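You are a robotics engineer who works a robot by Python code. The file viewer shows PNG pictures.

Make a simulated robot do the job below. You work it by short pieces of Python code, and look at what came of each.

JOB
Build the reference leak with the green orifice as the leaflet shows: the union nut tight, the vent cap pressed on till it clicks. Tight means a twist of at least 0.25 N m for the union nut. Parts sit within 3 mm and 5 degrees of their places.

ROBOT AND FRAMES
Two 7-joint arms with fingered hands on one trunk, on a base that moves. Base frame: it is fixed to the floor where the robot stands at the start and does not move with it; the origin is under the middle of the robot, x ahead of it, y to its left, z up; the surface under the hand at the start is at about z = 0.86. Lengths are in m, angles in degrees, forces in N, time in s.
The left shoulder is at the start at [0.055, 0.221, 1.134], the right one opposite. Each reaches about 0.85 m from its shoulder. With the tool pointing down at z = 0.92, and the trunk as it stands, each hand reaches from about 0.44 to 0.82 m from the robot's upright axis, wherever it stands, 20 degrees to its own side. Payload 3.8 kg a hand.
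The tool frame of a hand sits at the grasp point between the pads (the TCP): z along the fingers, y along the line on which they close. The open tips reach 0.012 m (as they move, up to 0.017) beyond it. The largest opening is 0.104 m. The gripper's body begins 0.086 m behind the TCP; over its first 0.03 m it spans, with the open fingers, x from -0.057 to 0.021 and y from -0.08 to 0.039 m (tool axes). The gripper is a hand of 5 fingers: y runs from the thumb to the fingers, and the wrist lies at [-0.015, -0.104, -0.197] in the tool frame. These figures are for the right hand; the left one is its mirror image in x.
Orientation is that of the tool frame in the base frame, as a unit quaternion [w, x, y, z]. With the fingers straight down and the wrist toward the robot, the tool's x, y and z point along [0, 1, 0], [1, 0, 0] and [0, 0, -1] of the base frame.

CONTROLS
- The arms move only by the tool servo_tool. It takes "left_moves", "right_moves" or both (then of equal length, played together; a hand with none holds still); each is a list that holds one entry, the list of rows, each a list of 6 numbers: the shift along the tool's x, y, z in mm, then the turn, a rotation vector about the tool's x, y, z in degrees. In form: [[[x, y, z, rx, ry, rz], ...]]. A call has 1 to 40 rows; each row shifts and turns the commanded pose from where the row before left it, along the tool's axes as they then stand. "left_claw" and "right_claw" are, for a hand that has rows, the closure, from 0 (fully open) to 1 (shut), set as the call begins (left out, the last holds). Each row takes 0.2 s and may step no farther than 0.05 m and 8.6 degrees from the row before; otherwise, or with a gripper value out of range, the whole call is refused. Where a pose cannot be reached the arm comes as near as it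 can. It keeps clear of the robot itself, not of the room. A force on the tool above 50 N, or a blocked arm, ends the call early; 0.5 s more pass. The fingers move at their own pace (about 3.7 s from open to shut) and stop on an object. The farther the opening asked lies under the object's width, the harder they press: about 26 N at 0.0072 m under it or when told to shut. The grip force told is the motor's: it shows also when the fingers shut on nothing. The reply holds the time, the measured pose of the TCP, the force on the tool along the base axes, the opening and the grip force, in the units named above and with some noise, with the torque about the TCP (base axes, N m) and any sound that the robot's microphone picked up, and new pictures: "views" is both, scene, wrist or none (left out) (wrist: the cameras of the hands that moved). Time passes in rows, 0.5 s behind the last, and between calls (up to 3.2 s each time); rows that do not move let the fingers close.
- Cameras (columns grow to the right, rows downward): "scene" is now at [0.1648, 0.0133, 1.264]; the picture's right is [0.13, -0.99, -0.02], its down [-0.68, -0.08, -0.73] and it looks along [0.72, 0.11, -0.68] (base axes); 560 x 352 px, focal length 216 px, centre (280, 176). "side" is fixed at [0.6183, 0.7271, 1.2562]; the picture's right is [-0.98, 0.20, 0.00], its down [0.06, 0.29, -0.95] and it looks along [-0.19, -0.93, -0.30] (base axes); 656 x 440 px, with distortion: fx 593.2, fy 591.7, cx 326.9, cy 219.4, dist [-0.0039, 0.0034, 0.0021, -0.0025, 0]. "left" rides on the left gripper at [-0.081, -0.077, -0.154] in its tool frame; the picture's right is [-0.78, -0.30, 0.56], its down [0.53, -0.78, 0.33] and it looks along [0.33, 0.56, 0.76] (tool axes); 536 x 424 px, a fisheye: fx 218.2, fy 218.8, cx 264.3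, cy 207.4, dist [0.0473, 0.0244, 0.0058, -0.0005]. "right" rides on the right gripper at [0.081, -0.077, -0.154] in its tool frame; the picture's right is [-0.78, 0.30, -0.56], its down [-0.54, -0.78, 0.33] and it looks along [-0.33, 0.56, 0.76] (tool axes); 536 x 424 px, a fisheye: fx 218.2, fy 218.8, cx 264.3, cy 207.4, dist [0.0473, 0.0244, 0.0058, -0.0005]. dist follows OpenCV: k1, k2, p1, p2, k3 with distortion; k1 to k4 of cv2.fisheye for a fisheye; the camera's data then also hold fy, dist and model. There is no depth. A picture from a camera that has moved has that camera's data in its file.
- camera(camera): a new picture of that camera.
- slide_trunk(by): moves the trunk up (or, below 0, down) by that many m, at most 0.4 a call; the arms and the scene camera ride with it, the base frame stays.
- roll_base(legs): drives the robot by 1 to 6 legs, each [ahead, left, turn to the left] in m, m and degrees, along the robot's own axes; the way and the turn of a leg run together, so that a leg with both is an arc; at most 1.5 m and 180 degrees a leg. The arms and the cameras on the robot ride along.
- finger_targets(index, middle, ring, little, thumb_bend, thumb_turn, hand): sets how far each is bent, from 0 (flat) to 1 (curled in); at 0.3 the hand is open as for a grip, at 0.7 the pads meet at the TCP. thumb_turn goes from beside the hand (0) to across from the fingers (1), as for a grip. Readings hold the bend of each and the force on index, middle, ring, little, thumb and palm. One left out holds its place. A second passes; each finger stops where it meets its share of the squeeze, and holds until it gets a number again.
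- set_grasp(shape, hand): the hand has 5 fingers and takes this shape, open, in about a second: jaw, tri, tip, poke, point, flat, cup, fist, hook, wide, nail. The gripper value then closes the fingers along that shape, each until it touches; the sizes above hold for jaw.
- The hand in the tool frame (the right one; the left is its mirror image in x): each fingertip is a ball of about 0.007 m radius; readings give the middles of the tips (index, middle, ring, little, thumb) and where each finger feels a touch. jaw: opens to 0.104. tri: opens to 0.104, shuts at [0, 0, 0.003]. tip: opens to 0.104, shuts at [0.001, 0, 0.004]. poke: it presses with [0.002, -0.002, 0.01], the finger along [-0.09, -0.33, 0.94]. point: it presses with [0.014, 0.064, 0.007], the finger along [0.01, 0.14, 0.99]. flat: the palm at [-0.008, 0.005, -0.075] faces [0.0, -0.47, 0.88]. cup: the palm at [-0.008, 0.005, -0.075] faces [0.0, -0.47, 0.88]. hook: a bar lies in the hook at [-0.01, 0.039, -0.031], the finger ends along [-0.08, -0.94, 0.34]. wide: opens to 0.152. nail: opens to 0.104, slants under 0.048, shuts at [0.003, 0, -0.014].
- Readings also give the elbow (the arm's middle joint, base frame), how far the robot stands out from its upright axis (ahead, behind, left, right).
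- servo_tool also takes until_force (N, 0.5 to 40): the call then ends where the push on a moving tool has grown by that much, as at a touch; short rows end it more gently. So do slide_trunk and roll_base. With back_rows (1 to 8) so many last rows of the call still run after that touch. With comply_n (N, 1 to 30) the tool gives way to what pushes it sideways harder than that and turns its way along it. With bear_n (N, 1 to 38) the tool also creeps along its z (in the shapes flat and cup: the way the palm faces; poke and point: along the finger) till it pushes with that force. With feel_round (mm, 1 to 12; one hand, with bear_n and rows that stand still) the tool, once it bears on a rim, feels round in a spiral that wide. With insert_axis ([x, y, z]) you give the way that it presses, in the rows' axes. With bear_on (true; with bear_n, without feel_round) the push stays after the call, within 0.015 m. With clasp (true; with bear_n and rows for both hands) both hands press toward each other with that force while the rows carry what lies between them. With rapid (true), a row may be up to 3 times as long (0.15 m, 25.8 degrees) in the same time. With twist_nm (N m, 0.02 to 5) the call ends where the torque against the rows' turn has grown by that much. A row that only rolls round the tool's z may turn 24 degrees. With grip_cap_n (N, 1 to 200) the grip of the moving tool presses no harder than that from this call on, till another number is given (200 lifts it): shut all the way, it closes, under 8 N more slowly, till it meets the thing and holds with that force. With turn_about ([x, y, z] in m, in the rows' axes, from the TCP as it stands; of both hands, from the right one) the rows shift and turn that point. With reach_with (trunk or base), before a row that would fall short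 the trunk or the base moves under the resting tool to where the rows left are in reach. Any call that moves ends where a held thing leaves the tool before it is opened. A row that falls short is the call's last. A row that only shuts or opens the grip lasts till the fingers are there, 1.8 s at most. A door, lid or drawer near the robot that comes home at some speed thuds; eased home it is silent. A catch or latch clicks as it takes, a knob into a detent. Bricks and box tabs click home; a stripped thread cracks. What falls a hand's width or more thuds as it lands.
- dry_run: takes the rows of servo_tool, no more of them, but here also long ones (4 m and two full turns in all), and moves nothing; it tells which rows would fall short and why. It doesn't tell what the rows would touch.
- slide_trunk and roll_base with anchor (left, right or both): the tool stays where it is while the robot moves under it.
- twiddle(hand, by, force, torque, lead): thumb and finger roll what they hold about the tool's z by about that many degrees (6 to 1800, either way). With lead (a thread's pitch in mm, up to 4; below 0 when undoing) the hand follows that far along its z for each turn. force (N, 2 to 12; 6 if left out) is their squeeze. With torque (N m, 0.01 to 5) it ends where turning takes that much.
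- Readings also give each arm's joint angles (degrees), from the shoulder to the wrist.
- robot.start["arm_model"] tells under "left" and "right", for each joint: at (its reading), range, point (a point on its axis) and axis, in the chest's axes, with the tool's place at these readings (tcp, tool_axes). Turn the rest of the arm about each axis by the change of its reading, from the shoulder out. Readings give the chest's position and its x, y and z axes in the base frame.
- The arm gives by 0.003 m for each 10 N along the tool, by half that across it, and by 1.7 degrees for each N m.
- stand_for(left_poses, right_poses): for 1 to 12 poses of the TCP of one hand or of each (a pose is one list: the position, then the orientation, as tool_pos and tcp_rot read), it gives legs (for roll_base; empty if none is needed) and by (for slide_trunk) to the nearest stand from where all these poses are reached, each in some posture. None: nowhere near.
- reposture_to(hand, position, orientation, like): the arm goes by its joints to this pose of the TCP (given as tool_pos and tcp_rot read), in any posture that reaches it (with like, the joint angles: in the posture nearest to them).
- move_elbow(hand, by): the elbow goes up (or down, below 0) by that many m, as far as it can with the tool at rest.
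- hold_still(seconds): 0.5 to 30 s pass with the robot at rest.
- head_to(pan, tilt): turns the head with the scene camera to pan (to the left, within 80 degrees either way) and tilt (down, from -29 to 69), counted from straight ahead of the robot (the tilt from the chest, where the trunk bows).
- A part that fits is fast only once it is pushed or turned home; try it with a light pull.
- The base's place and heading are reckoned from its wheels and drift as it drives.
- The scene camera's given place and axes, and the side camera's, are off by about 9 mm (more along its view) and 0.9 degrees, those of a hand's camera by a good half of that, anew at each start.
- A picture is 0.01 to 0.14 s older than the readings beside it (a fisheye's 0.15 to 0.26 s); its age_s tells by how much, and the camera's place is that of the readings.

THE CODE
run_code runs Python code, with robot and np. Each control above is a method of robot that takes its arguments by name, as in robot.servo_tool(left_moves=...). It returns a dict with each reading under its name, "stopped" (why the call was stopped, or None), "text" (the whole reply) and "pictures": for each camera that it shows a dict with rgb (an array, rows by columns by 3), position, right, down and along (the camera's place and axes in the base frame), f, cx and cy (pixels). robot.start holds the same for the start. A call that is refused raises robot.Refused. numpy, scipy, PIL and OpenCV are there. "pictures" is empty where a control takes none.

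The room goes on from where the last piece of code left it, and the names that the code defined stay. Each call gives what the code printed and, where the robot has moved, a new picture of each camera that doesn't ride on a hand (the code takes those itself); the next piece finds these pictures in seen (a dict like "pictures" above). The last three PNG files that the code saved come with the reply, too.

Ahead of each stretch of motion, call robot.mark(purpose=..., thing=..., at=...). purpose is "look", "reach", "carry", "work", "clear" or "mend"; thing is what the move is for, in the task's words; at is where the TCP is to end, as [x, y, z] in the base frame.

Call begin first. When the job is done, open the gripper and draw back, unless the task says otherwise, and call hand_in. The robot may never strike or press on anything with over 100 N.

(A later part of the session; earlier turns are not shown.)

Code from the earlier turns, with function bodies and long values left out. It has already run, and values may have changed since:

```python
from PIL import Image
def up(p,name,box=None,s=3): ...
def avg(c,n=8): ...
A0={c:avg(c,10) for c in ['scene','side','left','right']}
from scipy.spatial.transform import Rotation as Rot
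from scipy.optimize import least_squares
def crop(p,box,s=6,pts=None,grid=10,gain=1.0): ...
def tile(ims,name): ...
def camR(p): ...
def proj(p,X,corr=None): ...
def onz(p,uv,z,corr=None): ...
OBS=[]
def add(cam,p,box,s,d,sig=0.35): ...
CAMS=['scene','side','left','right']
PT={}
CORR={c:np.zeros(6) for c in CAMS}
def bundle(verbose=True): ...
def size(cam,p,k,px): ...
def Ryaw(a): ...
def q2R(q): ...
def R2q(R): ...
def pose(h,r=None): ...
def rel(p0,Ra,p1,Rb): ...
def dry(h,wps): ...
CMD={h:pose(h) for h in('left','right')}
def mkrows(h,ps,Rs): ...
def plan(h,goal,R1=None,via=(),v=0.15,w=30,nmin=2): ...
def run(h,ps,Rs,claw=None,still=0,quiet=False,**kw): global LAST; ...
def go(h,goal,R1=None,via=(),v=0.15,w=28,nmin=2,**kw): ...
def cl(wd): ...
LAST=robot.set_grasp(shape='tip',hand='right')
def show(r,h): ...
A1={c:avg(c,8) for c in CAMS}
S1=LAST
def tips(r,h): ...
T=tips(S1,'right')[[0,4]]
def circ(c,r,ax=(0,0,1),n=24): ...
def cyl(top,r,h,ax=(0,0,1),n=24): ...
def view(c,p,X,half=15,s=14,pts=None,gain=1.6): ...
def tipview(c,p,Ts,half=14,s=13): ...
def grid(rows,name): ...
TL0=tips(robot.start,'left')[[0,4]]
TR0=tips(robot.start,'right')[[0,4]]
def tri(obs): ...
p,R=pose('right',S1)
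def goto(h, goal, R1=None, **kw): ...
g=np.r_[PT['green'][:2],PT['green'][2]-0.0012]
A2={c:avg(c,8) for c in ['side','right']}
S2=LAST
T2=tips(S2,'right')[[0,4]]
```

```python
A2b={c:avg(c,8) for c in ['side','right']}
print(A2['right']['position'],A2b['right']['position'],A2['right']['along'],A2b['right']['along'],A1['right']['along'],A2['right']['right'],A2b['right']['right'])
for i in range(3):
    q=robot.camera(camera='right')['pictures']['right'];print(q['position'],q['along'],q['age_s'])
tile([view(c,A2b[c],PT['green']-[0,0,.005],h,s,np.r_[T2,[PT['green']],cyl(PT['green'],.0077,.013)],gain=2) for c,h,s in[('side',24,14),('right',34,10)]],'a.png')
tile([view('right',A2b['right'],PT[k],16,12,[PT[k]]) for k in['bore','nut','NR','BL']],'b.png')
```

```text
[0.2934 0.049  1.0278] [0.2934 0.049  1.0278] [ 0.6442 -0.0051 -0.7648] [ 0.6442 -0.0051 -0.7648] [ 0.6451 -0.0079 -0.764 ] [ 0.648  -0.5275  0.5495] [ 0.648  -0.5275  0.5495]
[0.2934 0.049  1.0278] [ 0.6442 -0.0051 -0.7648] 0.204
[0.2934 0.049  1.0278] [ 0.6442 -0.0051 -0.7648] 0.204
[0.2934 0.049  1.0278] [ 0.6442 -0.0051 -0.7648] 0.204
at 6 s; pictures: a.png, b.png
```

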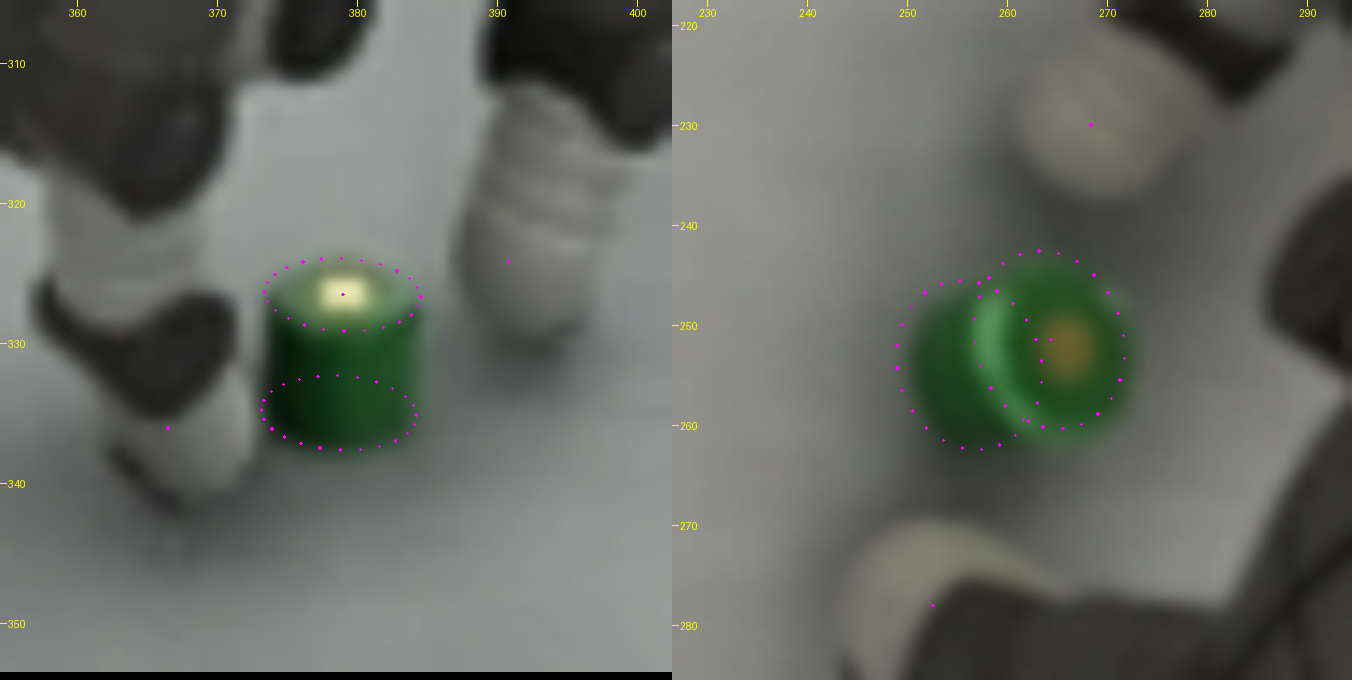

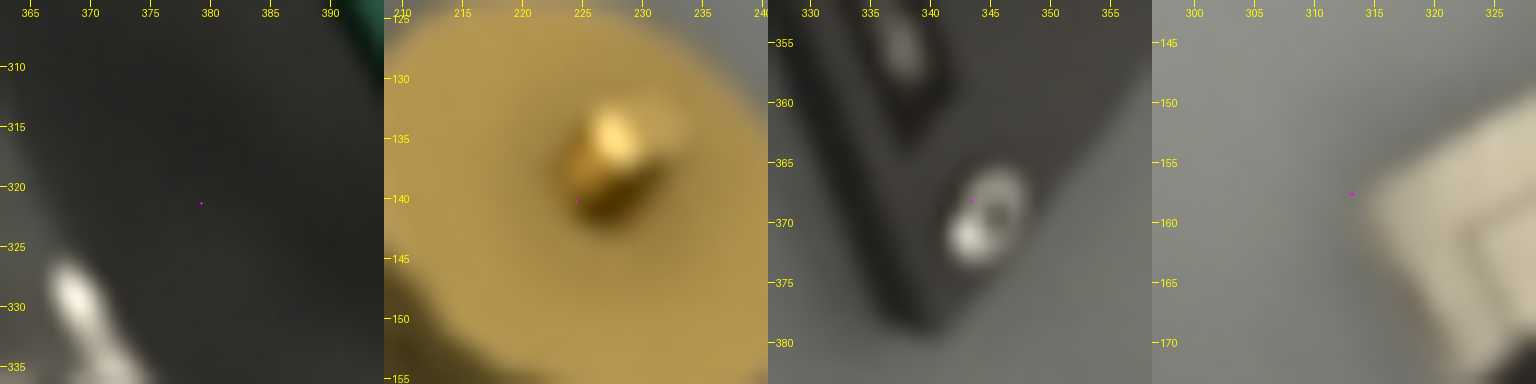

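```python
r=run('right',[],[],claw=1.0,still=4,grip_cap_n=10)
A3={c:avg(c,8) for c in ['side','right']};S3=LAST
T3=tips(S3,'right')[[0,4]]
tile([view(c,A3[c],PT['green']-[0,0,.005],h,s,np.r_[T3,[PT['green']],cyl(PT['green'],.0077,.013)],gain=2) for c,h,s in[('side',24,14),('right',34,10)]],'a.png')
print(r['text'])
```

```text
t 8.6 stopped None pos [0.4008 0.0179 0.8727] yaw 30.0 zaxis [-0.004  0.005 -1.   ] cmd err [ 0.8 -0.  -0.2]
   right_force [0.0, -0.2, 1.1]
   right_mean force [0.1, 0.08, 0.32]
   right_wrist_torque [-0.03, 0.0, 0.0]
   right_gripper_width 0.0093
   right_finger_force 4.1
   right_finger forces [4.4, 0.0, 0.0, 0.0, 4.6, 0.1]
   right_fingertips [[0.0004, 0.0099, 0.0034], [-0.0092, -0.0033, -0.0575], [-0.0246, -0.0063, -0.0629], [-0.0359, -0.0079, -0.0693], [-0.0005, -0.0161, 0.0034]]
   right_touch [[-0.0014, 0.0049, 0.0044], None, None, None, [-0.0006, -0.0108, 0.0031]]
   right_joint angles [62.2, 34.5, -69.3, 129.1, 35.5, -84.0, 52.7]
   right_elbow [0.2669, -0.3666, 0.9907]
   right joints allow a turn about the tool's z of [110.0, -220.0]
   robot x, y, heading [-0.0002, 0.0014, -0.1]
   chest position [0.0156, 0.0005, 1.1402]
time_s: 8.6
left_tool_pos: [0.5163, 0.1593, 1.1824]
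left_tcp_rot: [0.0, 0.707, 0.707, 0.0]
left_force: [-0.4, -0.1, 0.3]
left_mean force: [-0.13, -0.06, 0.17]
left_wrist_torque: [0.03, 0.02, 0.02]
left_gripper_width: 0.1036
left_finger_force: 0.0
left_shape: jaw
left_bend: [0.3, 0.3, 0.3, 0.3, 0.3, 0.97]
left_finger forces: [0.0, 0.0, 0.0, 0.0, 0.0, 0.1]
left_fingertips: [[-0.0054, 0.058, 0.0027], [0.0112, 0.0588, 0.0042], [0.0281, 0.0603, -0.0001], [0.0431, 0.0572, -0.0183], [0.0003, -0.0596, 0.0021]]
left_joint angles: [95.8, 35.3, -41.6, 101.9, 60.3, -115.2, 45.9]
left_elbow: [0.3062, 0.3737, 1.1414]
right_tool_pos: [0.4008, 0.0179, 0.8727]
right_tcp_rot: [-0.003, 0.5, 0.866, 0.001]
right_force: [0.0, -0.2, 1.1]
right_mean force: [0.1, 0.08, 0.32]
right_wrist_torque: [-0.03, 0.0, 0.0]
right_gripper_width: 0.0093
right_finger_force: 4.1
right_shape: tip
right_bend: [0.66, 0.99, 1.0, 1.0, 0.64, 1.0]
right_finger forces: [4.4, 0.0, 0.0, 0.0, 4.6, 0.1]
right_fingertips: [[0.0004, 0.0099, 0.0034], [-0.0092, -0.0033, -0.0575], [-0.0246, -0.0063, -0.0629], [-0.0359, -0.0079, -0.0693], [-0.0005, -0.0161, 0.0034]]
right_touch: [[-0.0014, 0.0049, 0.0044], -, -, -, [-0.0006, -0.0108, 0.0031]]
right_joint angles: [62.2, 34.5, -69.3, 129.1, 35.5, -84.0, 52.7]
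right_elbow: [0.2669, -0.3666, 0.9907]
right joints allow a turn about the tool's z of: [110.0, -220.0]
trunk travel left (down, up): [-0.213, 0.243]
robot x, y, heading: [-0.0002, 0.0014, -0.1]
stands out: [0.593, 0.316, 0.453, 0.424]
chest position: [0.0156, 0.0005, 1.1402]
chest axes: [[0.9878, 0.0, -0.1556], [0.0, 1.0, 0.0], [0.1556, 0.0, 0.9878]]
head pan, tilt: [7.7, 34.0]
at 9 s; pictures: scene, side, a.png
```

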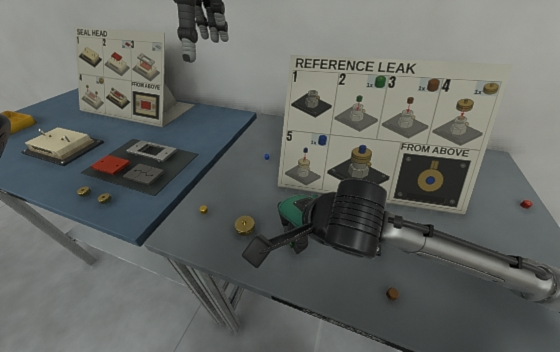

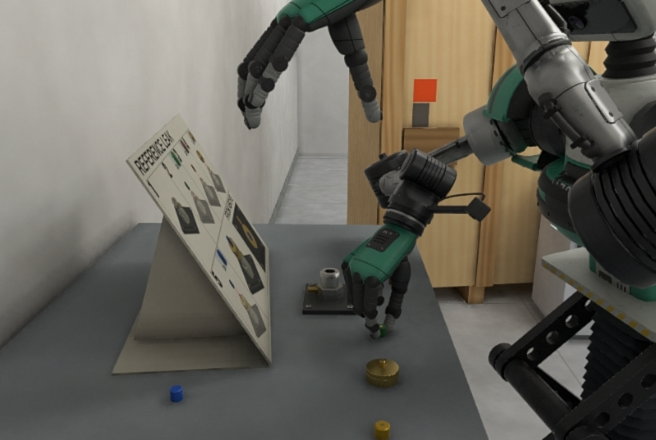

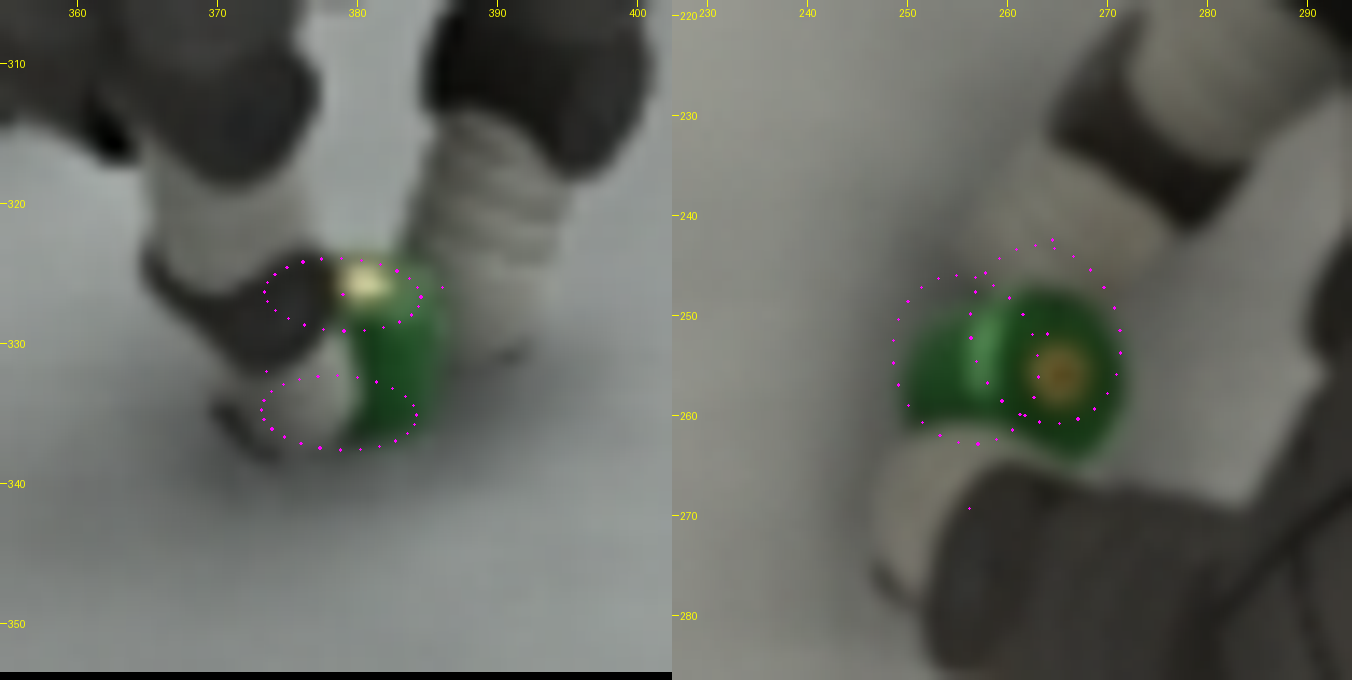

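```python
Rg=Rot.from_euler('z',-20,degrees=True)*CMD['right'][1]
off=np.array([-0.001,-0.003,0])
g=PT['bore']+[0,0,0.0115+0.006]-Rg.apply(off)
p=pose('right')[0]
robot.mark(purpose='carry',thing='green orifice',at=[float(x) for x in g])
r=goto('right',g,Rg,via=[np.r_[p[:2],0.95],np.r_[g[:2],0.95]],v=0.07,still=2)
A4={c:avg(c,8) for c in CAMS};S4=LAST
p,R=pose('right');top=p+R.apply([-0.001,-0.003,-0.0015])
pts=np.r_[[top],cyl(top,.0078,.013),circ(PT['bore'],.0085)]
tile([view(c,A4[c],PT['bore']+[0,0,.008],h,s,pts,gain=1.8) for c,h,s in[('side',24,14),('right',34,10)]],'a.png')
tile([view(c,A4[c],PT['bore']+[0,0,.008],h,s,None,gain=1.8) for c,h,s in[('side',24,14),('right',34,10)]],'b.png')
```

```text
t 12.1 stopped None pos [ 0.4483 -0.1073  0.9273] yaw 10.1 zaxis [-0.003 -0.    -1.   ] cmd err [ 0.8 -0.8 -0.9]
   right_force [-0.5, 0.0, -0.2]
   right_mean force [-0.07, 0.32, -0.64]
   right_wrist_torque [-0.02, 0.02, 0.0]
   right_gripper_width 0.0091
   right_finger_force 4.4
   right_finger forces [4.4, 0.0, 0.1, 0.0, 4.4, 0.0]
   right_fingertips [[0.0011, 0.0096, 0.005], [-0.0092, -0.0033, -0.0575], [-0.0255, -0.0055, -0.0645], [-0.0359, -0.0079, -0.0693], [-0.0005, -0.0161, 0.0034]]
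   right_touch [[-0.0017, 0.0052, 0.0045], None, None, None, [-0.0009, -0.0099, 0.003]]
   right_joint angles [61.8, 50.2, -54.0, 133.0, 44.3, -90.5, 57.3]
   right_elbow [0.2306, -0.4304, 1.0227]
   right joints allow a turn about the tool's z of [110.0, -230.0]
   robot x, y, heading [-0.0002, 0.0014, -0.1]
   chest position [0.0158, 0.0004, 1.1397]
at 12 s; pictures: scene, side, a.png, b.png
```

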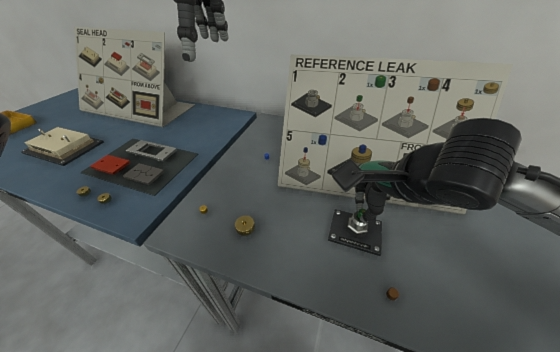

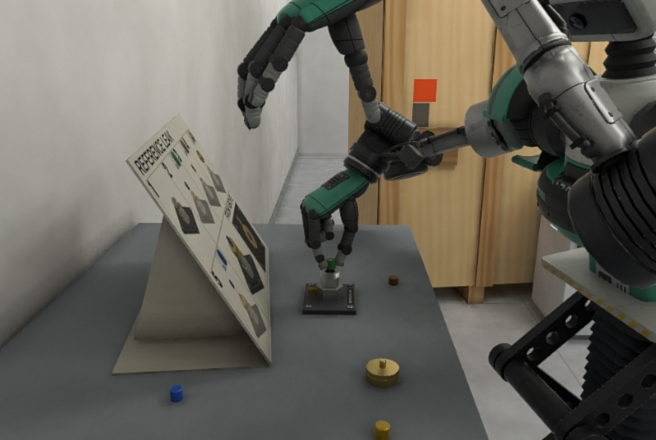

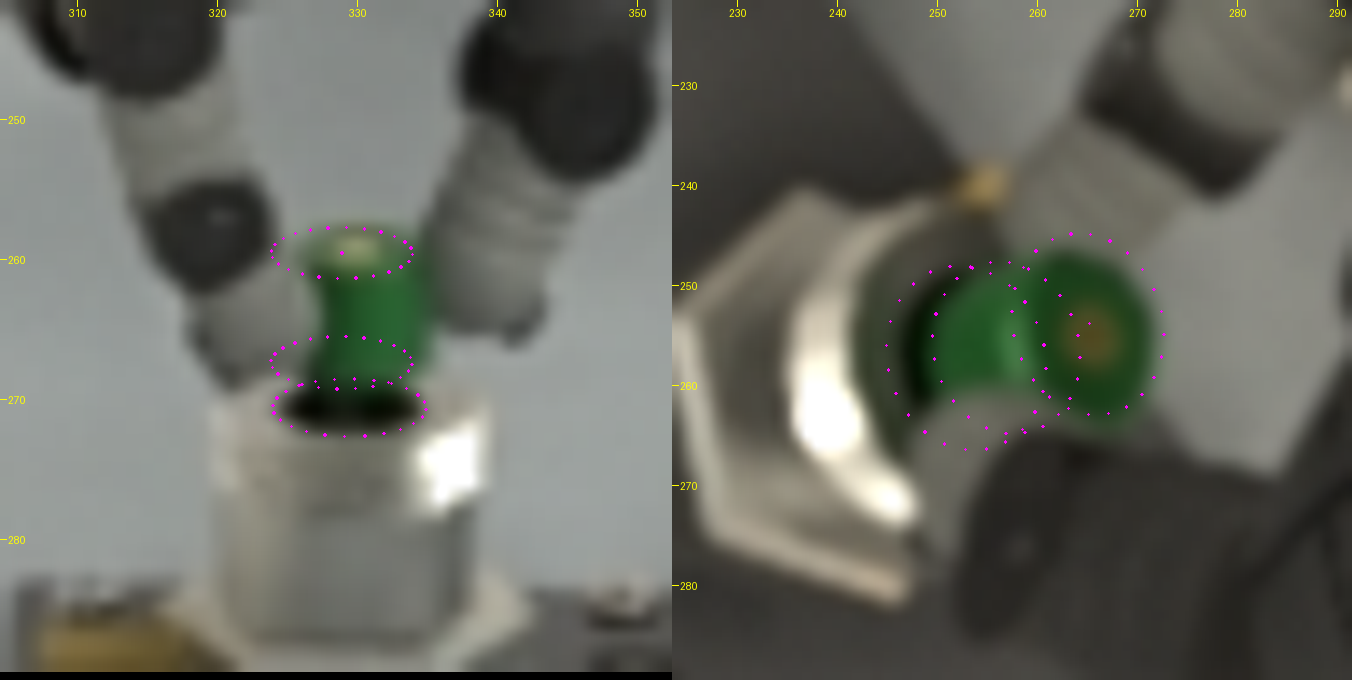

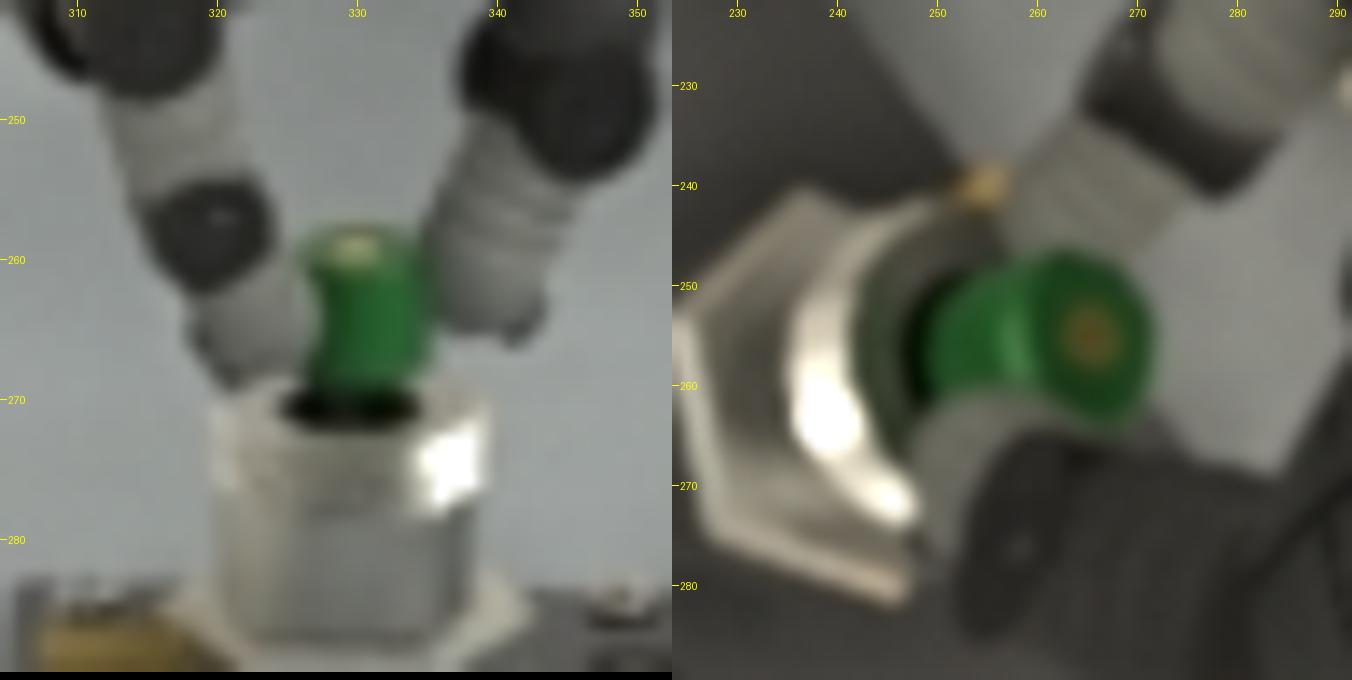

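```python
tile([view('right',A4['right'],PT[k],10,16,[PT[k]]) for k in['FL','NL','NR','brown','nut']],'a.png')
view('right',A4['right'],PT['bore'],70,7,None,gain=2).save('b.png')
view('scene',A4['scene'],PT['bore'],20,20,pts,gain=2).save('c.png')
for k in['FL','NL','NR','brown','nut']:print(k,proj(A4['right'],PT[k],CORR['right']))
```

```text
FL [[228.22223489 216.02887388]]
NL [[186.33757754 250.64290754]]
NR [[239.36874466 311.76465238]]
brown [[210.84465562 386.88250816]]
nut [[ 60.29049879 122.8669562 ]]
at 12 s; pictures: a.png, b.png, c.png
```

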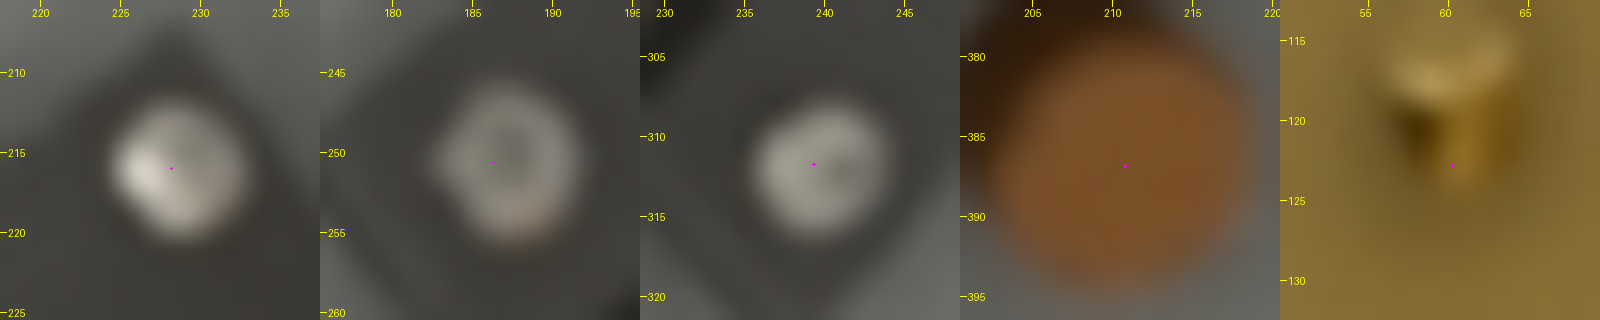

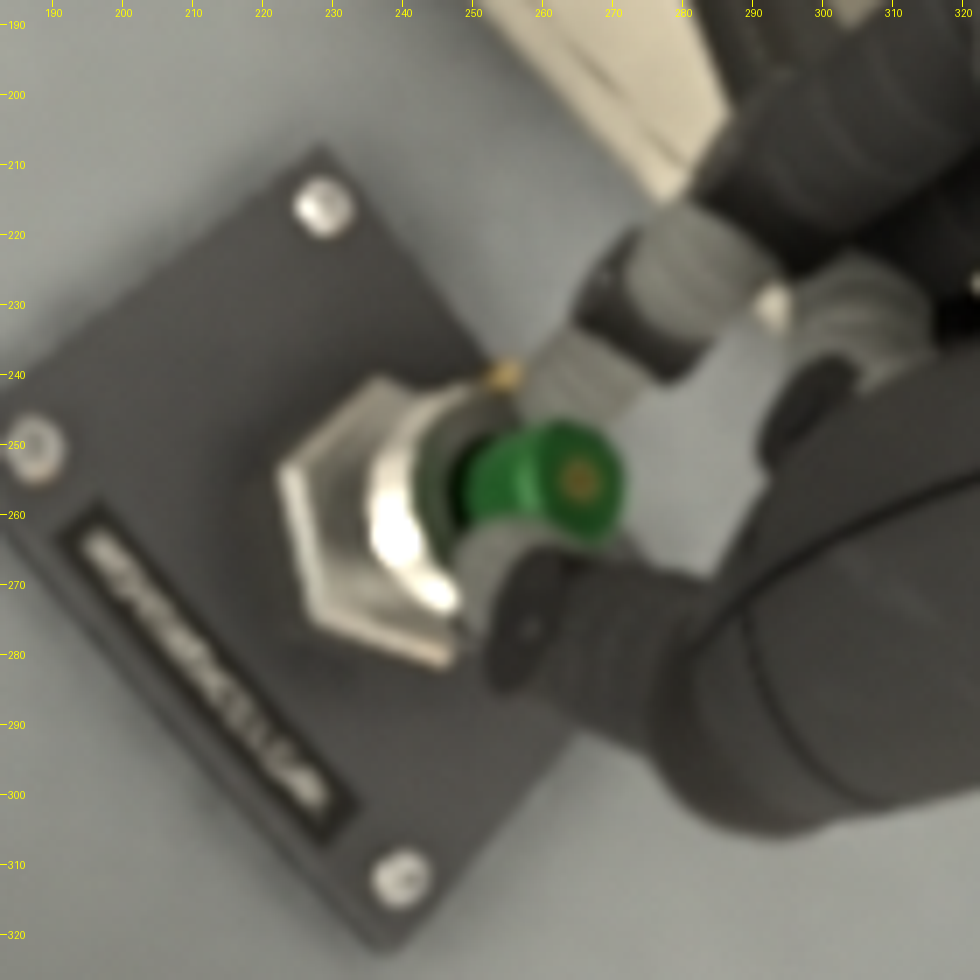

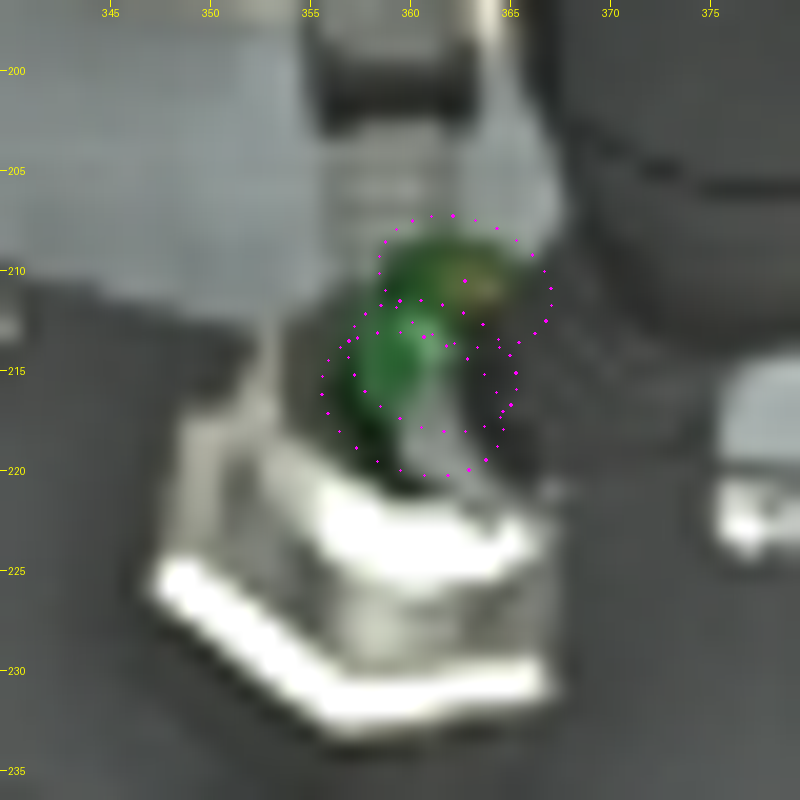

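```python
sh=np.array([.6,.1])
X,e=tri([('right',A4['right'],np.array([265.4,254.9])-sh),('side',A4['side'],(329.9,259.0))]);print(X,e,(X-PT['bore'])*1e3)
print(proj(A4['right'],[top,top-[0,0,.013],PT['bore']],CORR['right']),proj(A4['side'],[top,top-[0,0,.013],PT['bore']],CORR['side']))
np.set_printoptions(linewidth=250,suppress=True)
a=A4['side']['f32'];G=a[...,1]-.5*(a[...,0]+a[...,2]);print(np.arange(322,339));print(np.round(G[256:272,322:339]).astype(int));print(np.round(a[262:274,322:339,0]).astype(int))
print(np.round(A0['side']['f32'][266:275,320:340,0]).astype(int))
print(np.round(A0['side']['f32'][330:340,371:387,0]).astype(int))
```

```text
[ 0.44403505 -0.10844034  0.9297418 ] [ 0.01 -0.01  0.02  0.02] [-0.71805665 -0.4247956  19.02478941]
[[265.25218745 253.85108731]
 [257.08391527 256.2292473 ]
 [253.10303066 257.22968571]] [[328.9218189  259.56153203]
 [328.88925918 267.39814236]
 [329.46686418 270.60417288]]
[322 323 324 325 326 327 328 329 330 331 332 333 334 335 336 337 338]
[[ 1  1  2  2  2  2  3  2  3  3  2  2  2  2  2  2  2]
 [ 1  1  2  2  3  4  5  5  5  6  5  4  3  3  2  2  2]
 [ 1  1  2  4  6  8  9  9  9  9 10  9  7  5  3  2  2]
 [ 1  1  2  5  8 11 12 12 12 13 14 14 12  8  4  3  3]
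 [ 1  2  3  5  8 12 15 15 16 18 19 19 16 11  6  4  3]
 [ 1  2  3  5  8 12 16 19 20 22 24 24 20 13  7  4  3]
 [ 2  2  3  4  6 11 16 21 24 26 28 27 23 15  7  4  2]
 [ 2  2  2  3  5  9 16 21 25 27 29 29 24 16  8  4  2]
 [ 2  2  2  3  4  9 16 22 25 28 29 29 24 16  8  4  2]
 [ 2  2  3  3  4  9 16 22 26 28 29 29 24 16  8  3  2]
 [ 2  2  2  3  5 10 17 22 26 28 29 28 23 14  7  3  2]
 [ 2  2  2  3  6 11 17 22 24 27 27 26 20 13  6  3  2]
 [ 2  2  2  3  6 10 15 19 21 23 23 21 15  9  4  2  2]
 [ 2  2  2  3  4  7 11 13 15 16 16 13  9  5  3  3  2]
 [ 2  2  2  2  3  4  6  7  8  8  8  7  5  3  3  2  2]
 [ 2  2  2  2  2  3  3  4  4  5  4  4  3  3  2  3  3]]
[[ 61  67  68  66  67  42  19  18  22  23  26  25  25  28  36  44  49]
 [ 63  66  66  65  69  51  21  16  19  21  23  24  24  28  34  42  47]
 [ 60  62  65  65  68  56  24  16  18  20  23  24  25  29  34  39  43]
 [ 58  60  62  63  63  51  22  16  18  20  22  24  26  38  51  47  45]
 [ 55  57  58  59  58  42  19  17  19  20  23  24  26  44  70  76  77]
 [ 52  50  52  53  48  27  17  18  20  22  24  26  30  49  74  87  87]
 [ 47  52  58  58  41  20  17  20  21  24  27  32  45  64  79  86  86]
 [ 59  74  80  74  45  17  15  16  17  18  19  33  59  81  85  85  86]
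 [ 84  88  76  44  17   6  10  12  10   6   7  15  38  75  85  84  89]
 [ 89  88  72  36  11   5   9  13  11   5   6  13  31  69  85  87  96]
 [ 91  90  87  69  44  28  26  26  26  23  26  40  61  82  92 110 127]
 [ 89  87  86  80  70  64  61  56  57  57  59  65  81 110 139 160 164]]
[[ 91  91  91  90  90  90  89  89  88  88  87  88  87  88  87  88  87  87  86  86]
 [ 92  92  91  91  90  92  93  93  92  93  93  92  91  91  89  88  87  86  86  85]
 [ 92  92  91  96 100 103 104 101  99  99  99 102 101 100  98  94  91  89  87  85]
 [ 94  95  97 106 107  95  72  62  59  60  58  60  63  73  90 101  99  96  91  88]
 [ 97 101 106 108  94  56  27  22  25  26  22  18  21  30  51  94 102 100 100  95]
 [107 107 106 107  89  47  22  15  20  22  17  10  13  21  40  86 102 103 108 105]
 [109 110 106 108 107  89  66  47  45  43  41  39  46  61  80  99 106 117 129 112]
 [103 106 103 102 105 106 104  98  95  89  90  93 100 104 110 128 146 156 156 112]
 [ 99 100  95  96  95  94  95  93  92  91  91  92  93  99 120 158 186 172 158 110]]
[[80 78 65 26 15 17 21 22 24 25 28 27 23 35 71 83]
 [78 76 62 28 14 13 14 14 16 16 16 17 19 35 71 82]
 [74 72 59 26 15 15 16 16 16 17 17 19 21 35 71 81]
 [72 70 58 25 14 14 15 15 16 17 17 18 20 36 71 81]
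 [69 67 54 23 13 13 14 15 16 16 17 17 19 36 71 79]
 [68 65 52 23 12 12 14 14 15 16 16 17 20 38 70 77]
 [68 65 59 38 19 14 14 14 16 16 17 19 24 45 69 75]
 [69 66 63 54 38 26 19 19 20 21 24 32 42 58 70 73]
 [70 66 64 62 57 51 45 42 43 44 50 56 61 66 71 73]
 [72 69 66 65 64 64 62 61 62 62 66 69 70 71 73 74]]
at 12 s; pictures: none, as the robot has not moved
```

```python
c0=CMD['right'][0].copy()
g=c0+[.0009,.0003,-.0095]
robot.mark(purpose='carry',thing='green orifice',at=[float(x) for x in g])
r=go('right',g,via=[c0+[.0009,.0003,-.002]],v=0.004,until_force=2.5)
print(r['text'][:300])
A5={c:avg(c,8) for c in ['side','right']};S5=LAST
pts=np.r_[circ(PT['bore'],.008),[PT['bore']+[0,0,z] for z in(.009,.011,.013)]]
grid([[view(c,A5[c],PT['bore']+[0,0,.005],h,s,q,gain=1.8) for c,h,s in[('side',20,14),('right',28,10)]] for q in(pts,None)],'a.png')
```

```text
t 15.1 stopped stopped in row 12 (right hand): the force on the tool changed by as much as was asked; the commanded pose now lies on the row's line, as far along as the tool got pos [ 0.448  -0.1066  0.9213] yaw 10.1 zaxis [-0.003 -0.    -1.   ] cmd err [-0.4 -0.4  2.6]
   right_force [0.6, -0.1, 0.4]
   right_wrist_torque [0.04, 0.0, -0.02]
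   right_gripper_width 0.0093
   right_finger_force 6.7
   right_finger forces [7.2, 0.0, 0.0, 0.1, 6.4, 0.1]
   right_fingertips [[0.0008, 0.0092, 0.0043], [-0.0091, -0.002, -0.0586], [-0.0254, -0.0042, -0.0658], [-0.0371, -0.0041, -0.0699], [0.0011, -0.0157, 0.0025]]
   right_touch [[0.0005, 0.0064, 0.0044], None, None, None, [-0.0004, -0.0099, 0.0032]]
   right_joint angles [61.1, 50.2, -54.5, 132.6, 43.2, -89.6, 57.2]
   right_elbow [0.2272, -0.4307, 1.0211]
   right joints allow a turn about the tool's z of [110.0, -230.0]
   robot x, y, heading [-0.0002, 0.0014, -0.1]
   chest position [0.0156, 0.0005, 1.1397]
   stopped in row 12 (right hand) the force on the tool changed by as much as was asked; the commanded pose now lies on the row's line, as far along as the tool got
time_s: 15.1
left_tool_pos: [0.5161, 0.1594, 1.1824]
left_tcp_rot: [0.0, 0.707, 0.707, 0.0]
left_force: [0.1, -0.2, 0.2]
left_wrist_torque: [0.01, 0.04, 0.01]
left_gripper_width: 0.1036
left_finger_force: 0.0
left_shape: jaw
left_bend: [0.3, 0.3, 0.3, 0.3, 0.3, 0.97]
left_finger forces: [0.0, 0.0, 0.0, 0.0, 0.1, 0.0]
left_fingertips: [[-0.0054, 0.058, 0.0027], [0.0112, 0.0588, 0.0042], [0.0281, 0.0603, -0.0001], [0.0431, 0.0572, -0.0183], [0.0003, -0.0596, 0.0021]]
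left_joint angles: [95.9, 35.2
time_s: 15.1
left_tool_pos: [0.5161, 0.1594, 1.1824]
left_tcp_rot: [0.0, 0.707, 0.707, 0.0]
left_force: [0.1, -0.2, 0.2]
left_wrist_torque: [0.01, 0.04, 0.01]
left_gripper_width: 0.1036
left_finger_force: 0.0
left_shape: jaw
left_bend: [0.3, 0.3, 0.3, 0.3, 0.3, 0.97]
left_finger forces: [0.0, 0.0, 0
at 15 s; pictures: scene, side, a.png
```

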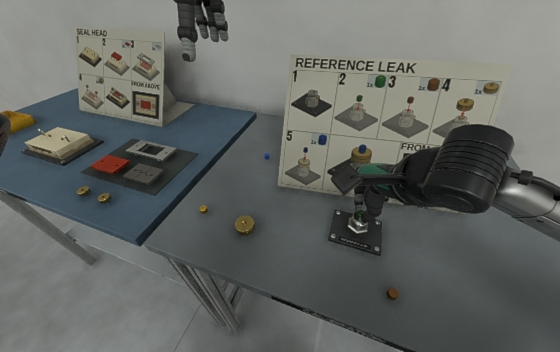

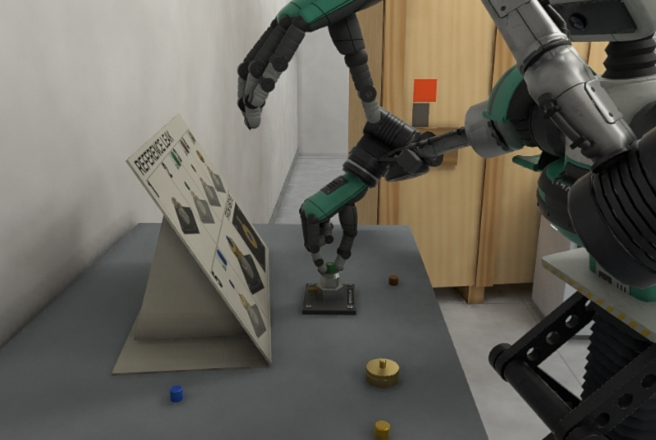

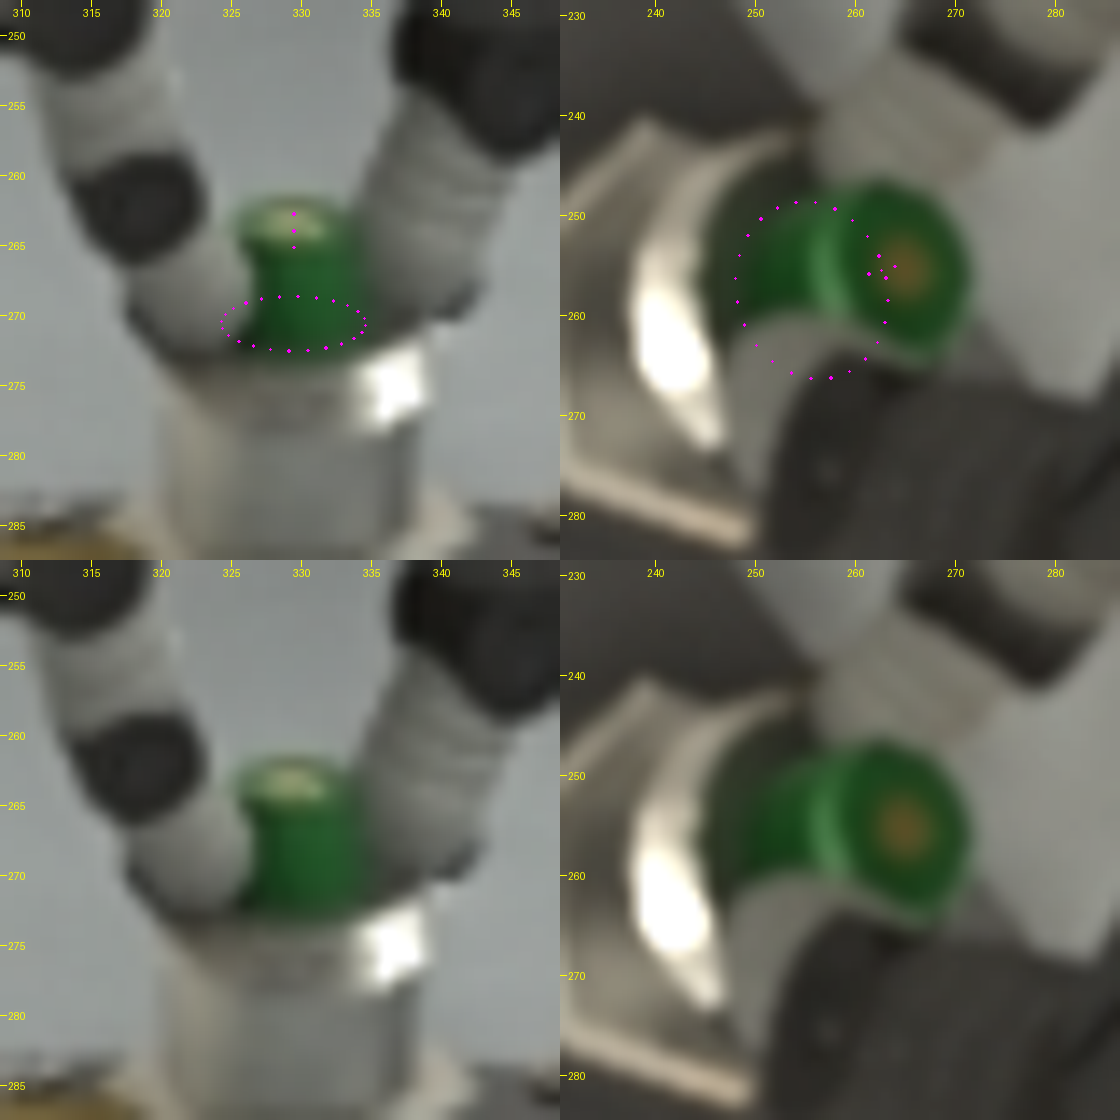

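```python
def blob(p,uv,rad=6.5):
    a=p['f32'].mean(2);uv=np.array(uv,float)
    for _ in range(4):
        y,x=np.mgrid[int(uv[1])-9:int(uv[1])+11,int(uv[0])-9:int(uv[0])+11];d=np.hypot(x-uv[0],y-uv[1]);v=a[y,x]
        bg=np.median(v[(d>rad-1.2)&(d<rad)]);fg=np.median(v[d<3]);w=np.clip((v-bg-.25*(fg-bg))/(.5*(fg-bg)),0,1)*(d<rad-.7)
        uv=np.array([(w*x).sum(),(w*y).sum()])/w.sum()
    return uv
def screwshift(c,p,ks=('FL','NL','NR')):
    d=[blob(p,proj(p,PT[k],CORR[c])[0])-proj(p,PT[k],CORR[c])[0] for k in ks];print(np.round(d,2).tolist());return np.mean(d,0)
def jewel(p,uv,rad=4.5):
    a=p['f32'][...,0];uv=np.array(uv,float)
    for _ in range(4):
        y,x=np.mgrid[int(uv[1])-7:int(uv[1])+9,int(uv[0])-7:int(uv[0])+9];d=np.hypot(x-uv[0],y-uv[1]);v=a[y,x]
        lo=np.median(v[(d>rad-1)&(d<rad)]);hi=v[d<2].max();w=np.clip((v-lo-.3*(hi-lo))/(.5*(hi-lo)),0,1)*(d<rad)
        uv=np.array([(w*x).sum(),(w*y).sum()])/w.sum()
    return uv
for A,s0 in((A4,(329.9,259)),(A5,(329.4,263.3))):
    sh=screwshift('right',A['right']);a=jewel(A['right'],(265,255));print(a)
    X,e=tri([('right',A['right'],a-sh),('side',A['side'],s0)]);print(e,(X-PT['bore'])*1e3)
a=A5['side']['f32'];print(np.arange(322,339));print(np.round(a[259:276,322:339,0]).astype(int));print(np.round(A4['side']['f32'][255:263,322:339,0]).astype(int))
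```

```text
[[0.27, 0.15], [1.08, 0.06], [0.38, 0.34]]
[265.51108811 255.19140102]
[ 0.01 -0.    0.01  0.01] [-0.75051642 -0.65852663 18.94704008]
[[0.88, 0.68], [0.24, 0.6], [0.8, 1.13]]
[264.98219245 255.36801972]
[-0.21  0.1  -0.33 -0.26] [ 0.67029317 -0.07433574 12.60860644]
[322 323 324 325 326 327 328 329 330 331 332 333 334 335 336 337 338]
[[ 48  76  81  80  81  81  81  81  80  80  80  80  80  65  52  50  52]
 [ 30  63  81  82  81  81  82  81  82  81  80  80  76  55  49  53  57]
 [ 24  50  83  82  80  80  79  80  80  80  79  79  68  51  49  53  58]
 [ 22  44  83  81  70  65  61  60  59  60  62  68  56  51  52  53  56]
 [ 23  47  80  71  55  55  67  76  74  60  48  46  43  47  54  57  58]
 [ 36  62  76  66  48  50  62  69  68  68  46  37  36  44  52  58  64]
 [ 58  74  78  72  37  25  33  38  38  38  34  30  32  42  50  54  60]
 [ 66  72  74  75  51  20  17  21  23  22  24  25  29  39  46  51  57]
 [ 64  68  72  75  64  26  16  19  20  20  22  23  29  37  42  47  52]
 [ 61  64  70  69  62  26  15  17  18  20  21  22  26  32  40  46  49]
 [ 58  62  64  63  55  25  14  16  17  18  19  21  25  29  35  40  44]
 [ 55  58  58  57  44  19  13  14  17  18  20  21  24  29  34  34  37]
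 [ 49  52  52  47  25  14  14  13  16  18  20  22  25  30  34  38  50]
 [ 41  44  43  32  16  16  18  17  19  21  24  28  32  36  49  72  89]
 [ 32  33  35  32  29  29  29  28  29  30  34  40  54  76 107 125 126]
 [ 39  39  43  43  41  45  43  44  44  48  53  62  90 127 158 146 134]
 [ 53  49  50  50  50  53  55  55  56  59  62  71  94 123 162 156 144]]
[[29 47 74 80 78 77 78 77 76 76 77 77 79 76 54 48 50]
 [21 30 59 79 79 78 79 79 78 78 77 77 78 70 45 44 51]
 [23 24 50 78 80 78 78 78 77 76 76 76 74 55 41 44 49]
 [21 24 47 75 76 67 62 59 60 57 56 60 60 40 42 49 51]
 [22 24 46 68 62 53 55 69 78 68 50 46 44 35 41 50 57]
 [23 36 56 65 54 44 47 60 63 59 45 38 33 31 39 47 54]
 [38 58 69 66 57 32 26 32 36 35 35 32 26 28 38 45 52]
 [61 67 68 66 67 42 19 18 22 23 26 25 25 28 36 44 49]]
at 15 s; pictures: none, as the robot has not moved
```

```python
CMD['right']=(CMD['right'][0],Rg)
c0=CMD['right'][0].copy()
r=go('right',c0+[-.0002,0,-.0011],v=0.003,still=2)
A6={c:avg(c,8) for c in ['side','right']};S6=LAST
sh=screwshift('right',A6['right']);print(jewel(A6['right'],(265,255)))
print(np.round(A6['side']['f32'][259:268,322:339,0]).astype(int))
r=run('right',[],[],claw=cl(0.024),still=4)
A7={c:avg(c,8) for c in ['side','right']};S7=LAST
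grid([[view(c,A[c],PT['bore']+[0,0,.005],h,s,None,gain=1.8) for c,h,s in[('side',20,14),('right',28,10)]] for A in(A6,A7)],'a.png')
```

```text
t 16.3 stopped None pos [ 0.4482 -0.1067  0.9209] yaw 10.1 zaxis [-0.002  0.001 -1.   ] cmd err [ 0.4 -0.1  0.7]
   right_force [-1.2, 1.0, 2.2]
   right_mean force [-0.24, -0.35, 2.52]
   right_wrist_torque [0.03, -0.01, -0.01]
   right_gripper_width 0.0103
   right_finger_force 9.6
   right_finger forces [11.4, 0.0, 0.0, 0.1, 9.9, 0.0]
   right_fingertips [[0.0009, 0.0091, 0.0041], [-0.0091, -0.002, -0.0586], [-0.0254, -0.0042, -0.0658], [-0.0371, -0.0041, -0.0699], [0.0011, -0.0157, 0.0025]]
   right_touch [[0.0004, 0.0067, 0.0066], None, None, None, [-0.0006, -0.0112, 0.0038]]
   right_joint angles [61.0, 50.3, -54.5, 132.6, 43.1, -89.4, 57.2]
   right_elbow [0.2272, -0.4307, 1.0211]
   right joints allow a turn about the tool's z of [110.0, -230.0]
   robot x, y, heading [-0.0002, 0.0014, -0.1]
   chest position [0.0156, 0.0005, 1.1397]
[[1.28, 0.53], [0.51, 0.6], [1.13, 1.0]]
[265.20614752 255.59304988]
[[59 80 81 81 80 81 81 80 81 80 80 80 80 64 52 52 53]
 [38 70 82 81 80 81 81 81 81 80 80 80 74 54 52 55 56]
 [26 53 85 82 80 79 79 79 78 80 79 78 63 49 50 54 59]
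 [22 45 84 79 70 65 61 60 58 58 62 67 53 50 52 54 58]
 [22 45 78 70 56 56 68 78 68 50 47 46 42 48 56 59 60]
 [30 58 74 66 49 52 64 70 65 48 42 37 37 45 52 59 64]
 [48 72 74 70 44 29 33 38 37 33 33 28 32 42 50 56 61]
 [63 71 71 72 55 20 14 18 20 22 25 26 31 39 47 52 58]
 [64 67 66 70 65 27 15 17 19 20 22 25 30 37 44 49 54]]
t 18.1 stopped None pos [ 0.4487 -0.1077  0.92  ] yaw 10.1 zaxis [-0.003 -0.    -1.   ] cmd err [ 0.9 -1.1 -0.2]
   right_force [-0.3, 0.1, 0.4]
   right_mean force [-0.31, -0.33, 1.02]
   right_wrist_torque [0.02, 0.02, 0.0]
   right_gripper_width 0.0258
   right_finger_force 0.1
   right_finger forces [0.0, 0.0, 0.0, 0.0, 0.2, 0.0]
   right_fingertips [[0.0, 0.0193, 0.0032], [-0.0074, -0.0045, -0.048], [-0.0251, -0.0071, -0.0561], [-0.0365, -0.0084, -0.0626], [0.0001, -0.0211, 0.0037]]
   right_joint angles [60.9, 50.3, -54.6, 132.6, 43.1, -89.4, 57.2]
   right_elbow [0.2279, -0.4315, 1.018]
   right joints allow a turn about the tool's z of [110.0, -230.0]
   robot x, y, heading [-0.0002, 0.0014, -0.1]
   chest position [0.0158, 0.0005, 1.1397]
at 18 s; pictures: scene, side, a.png
```

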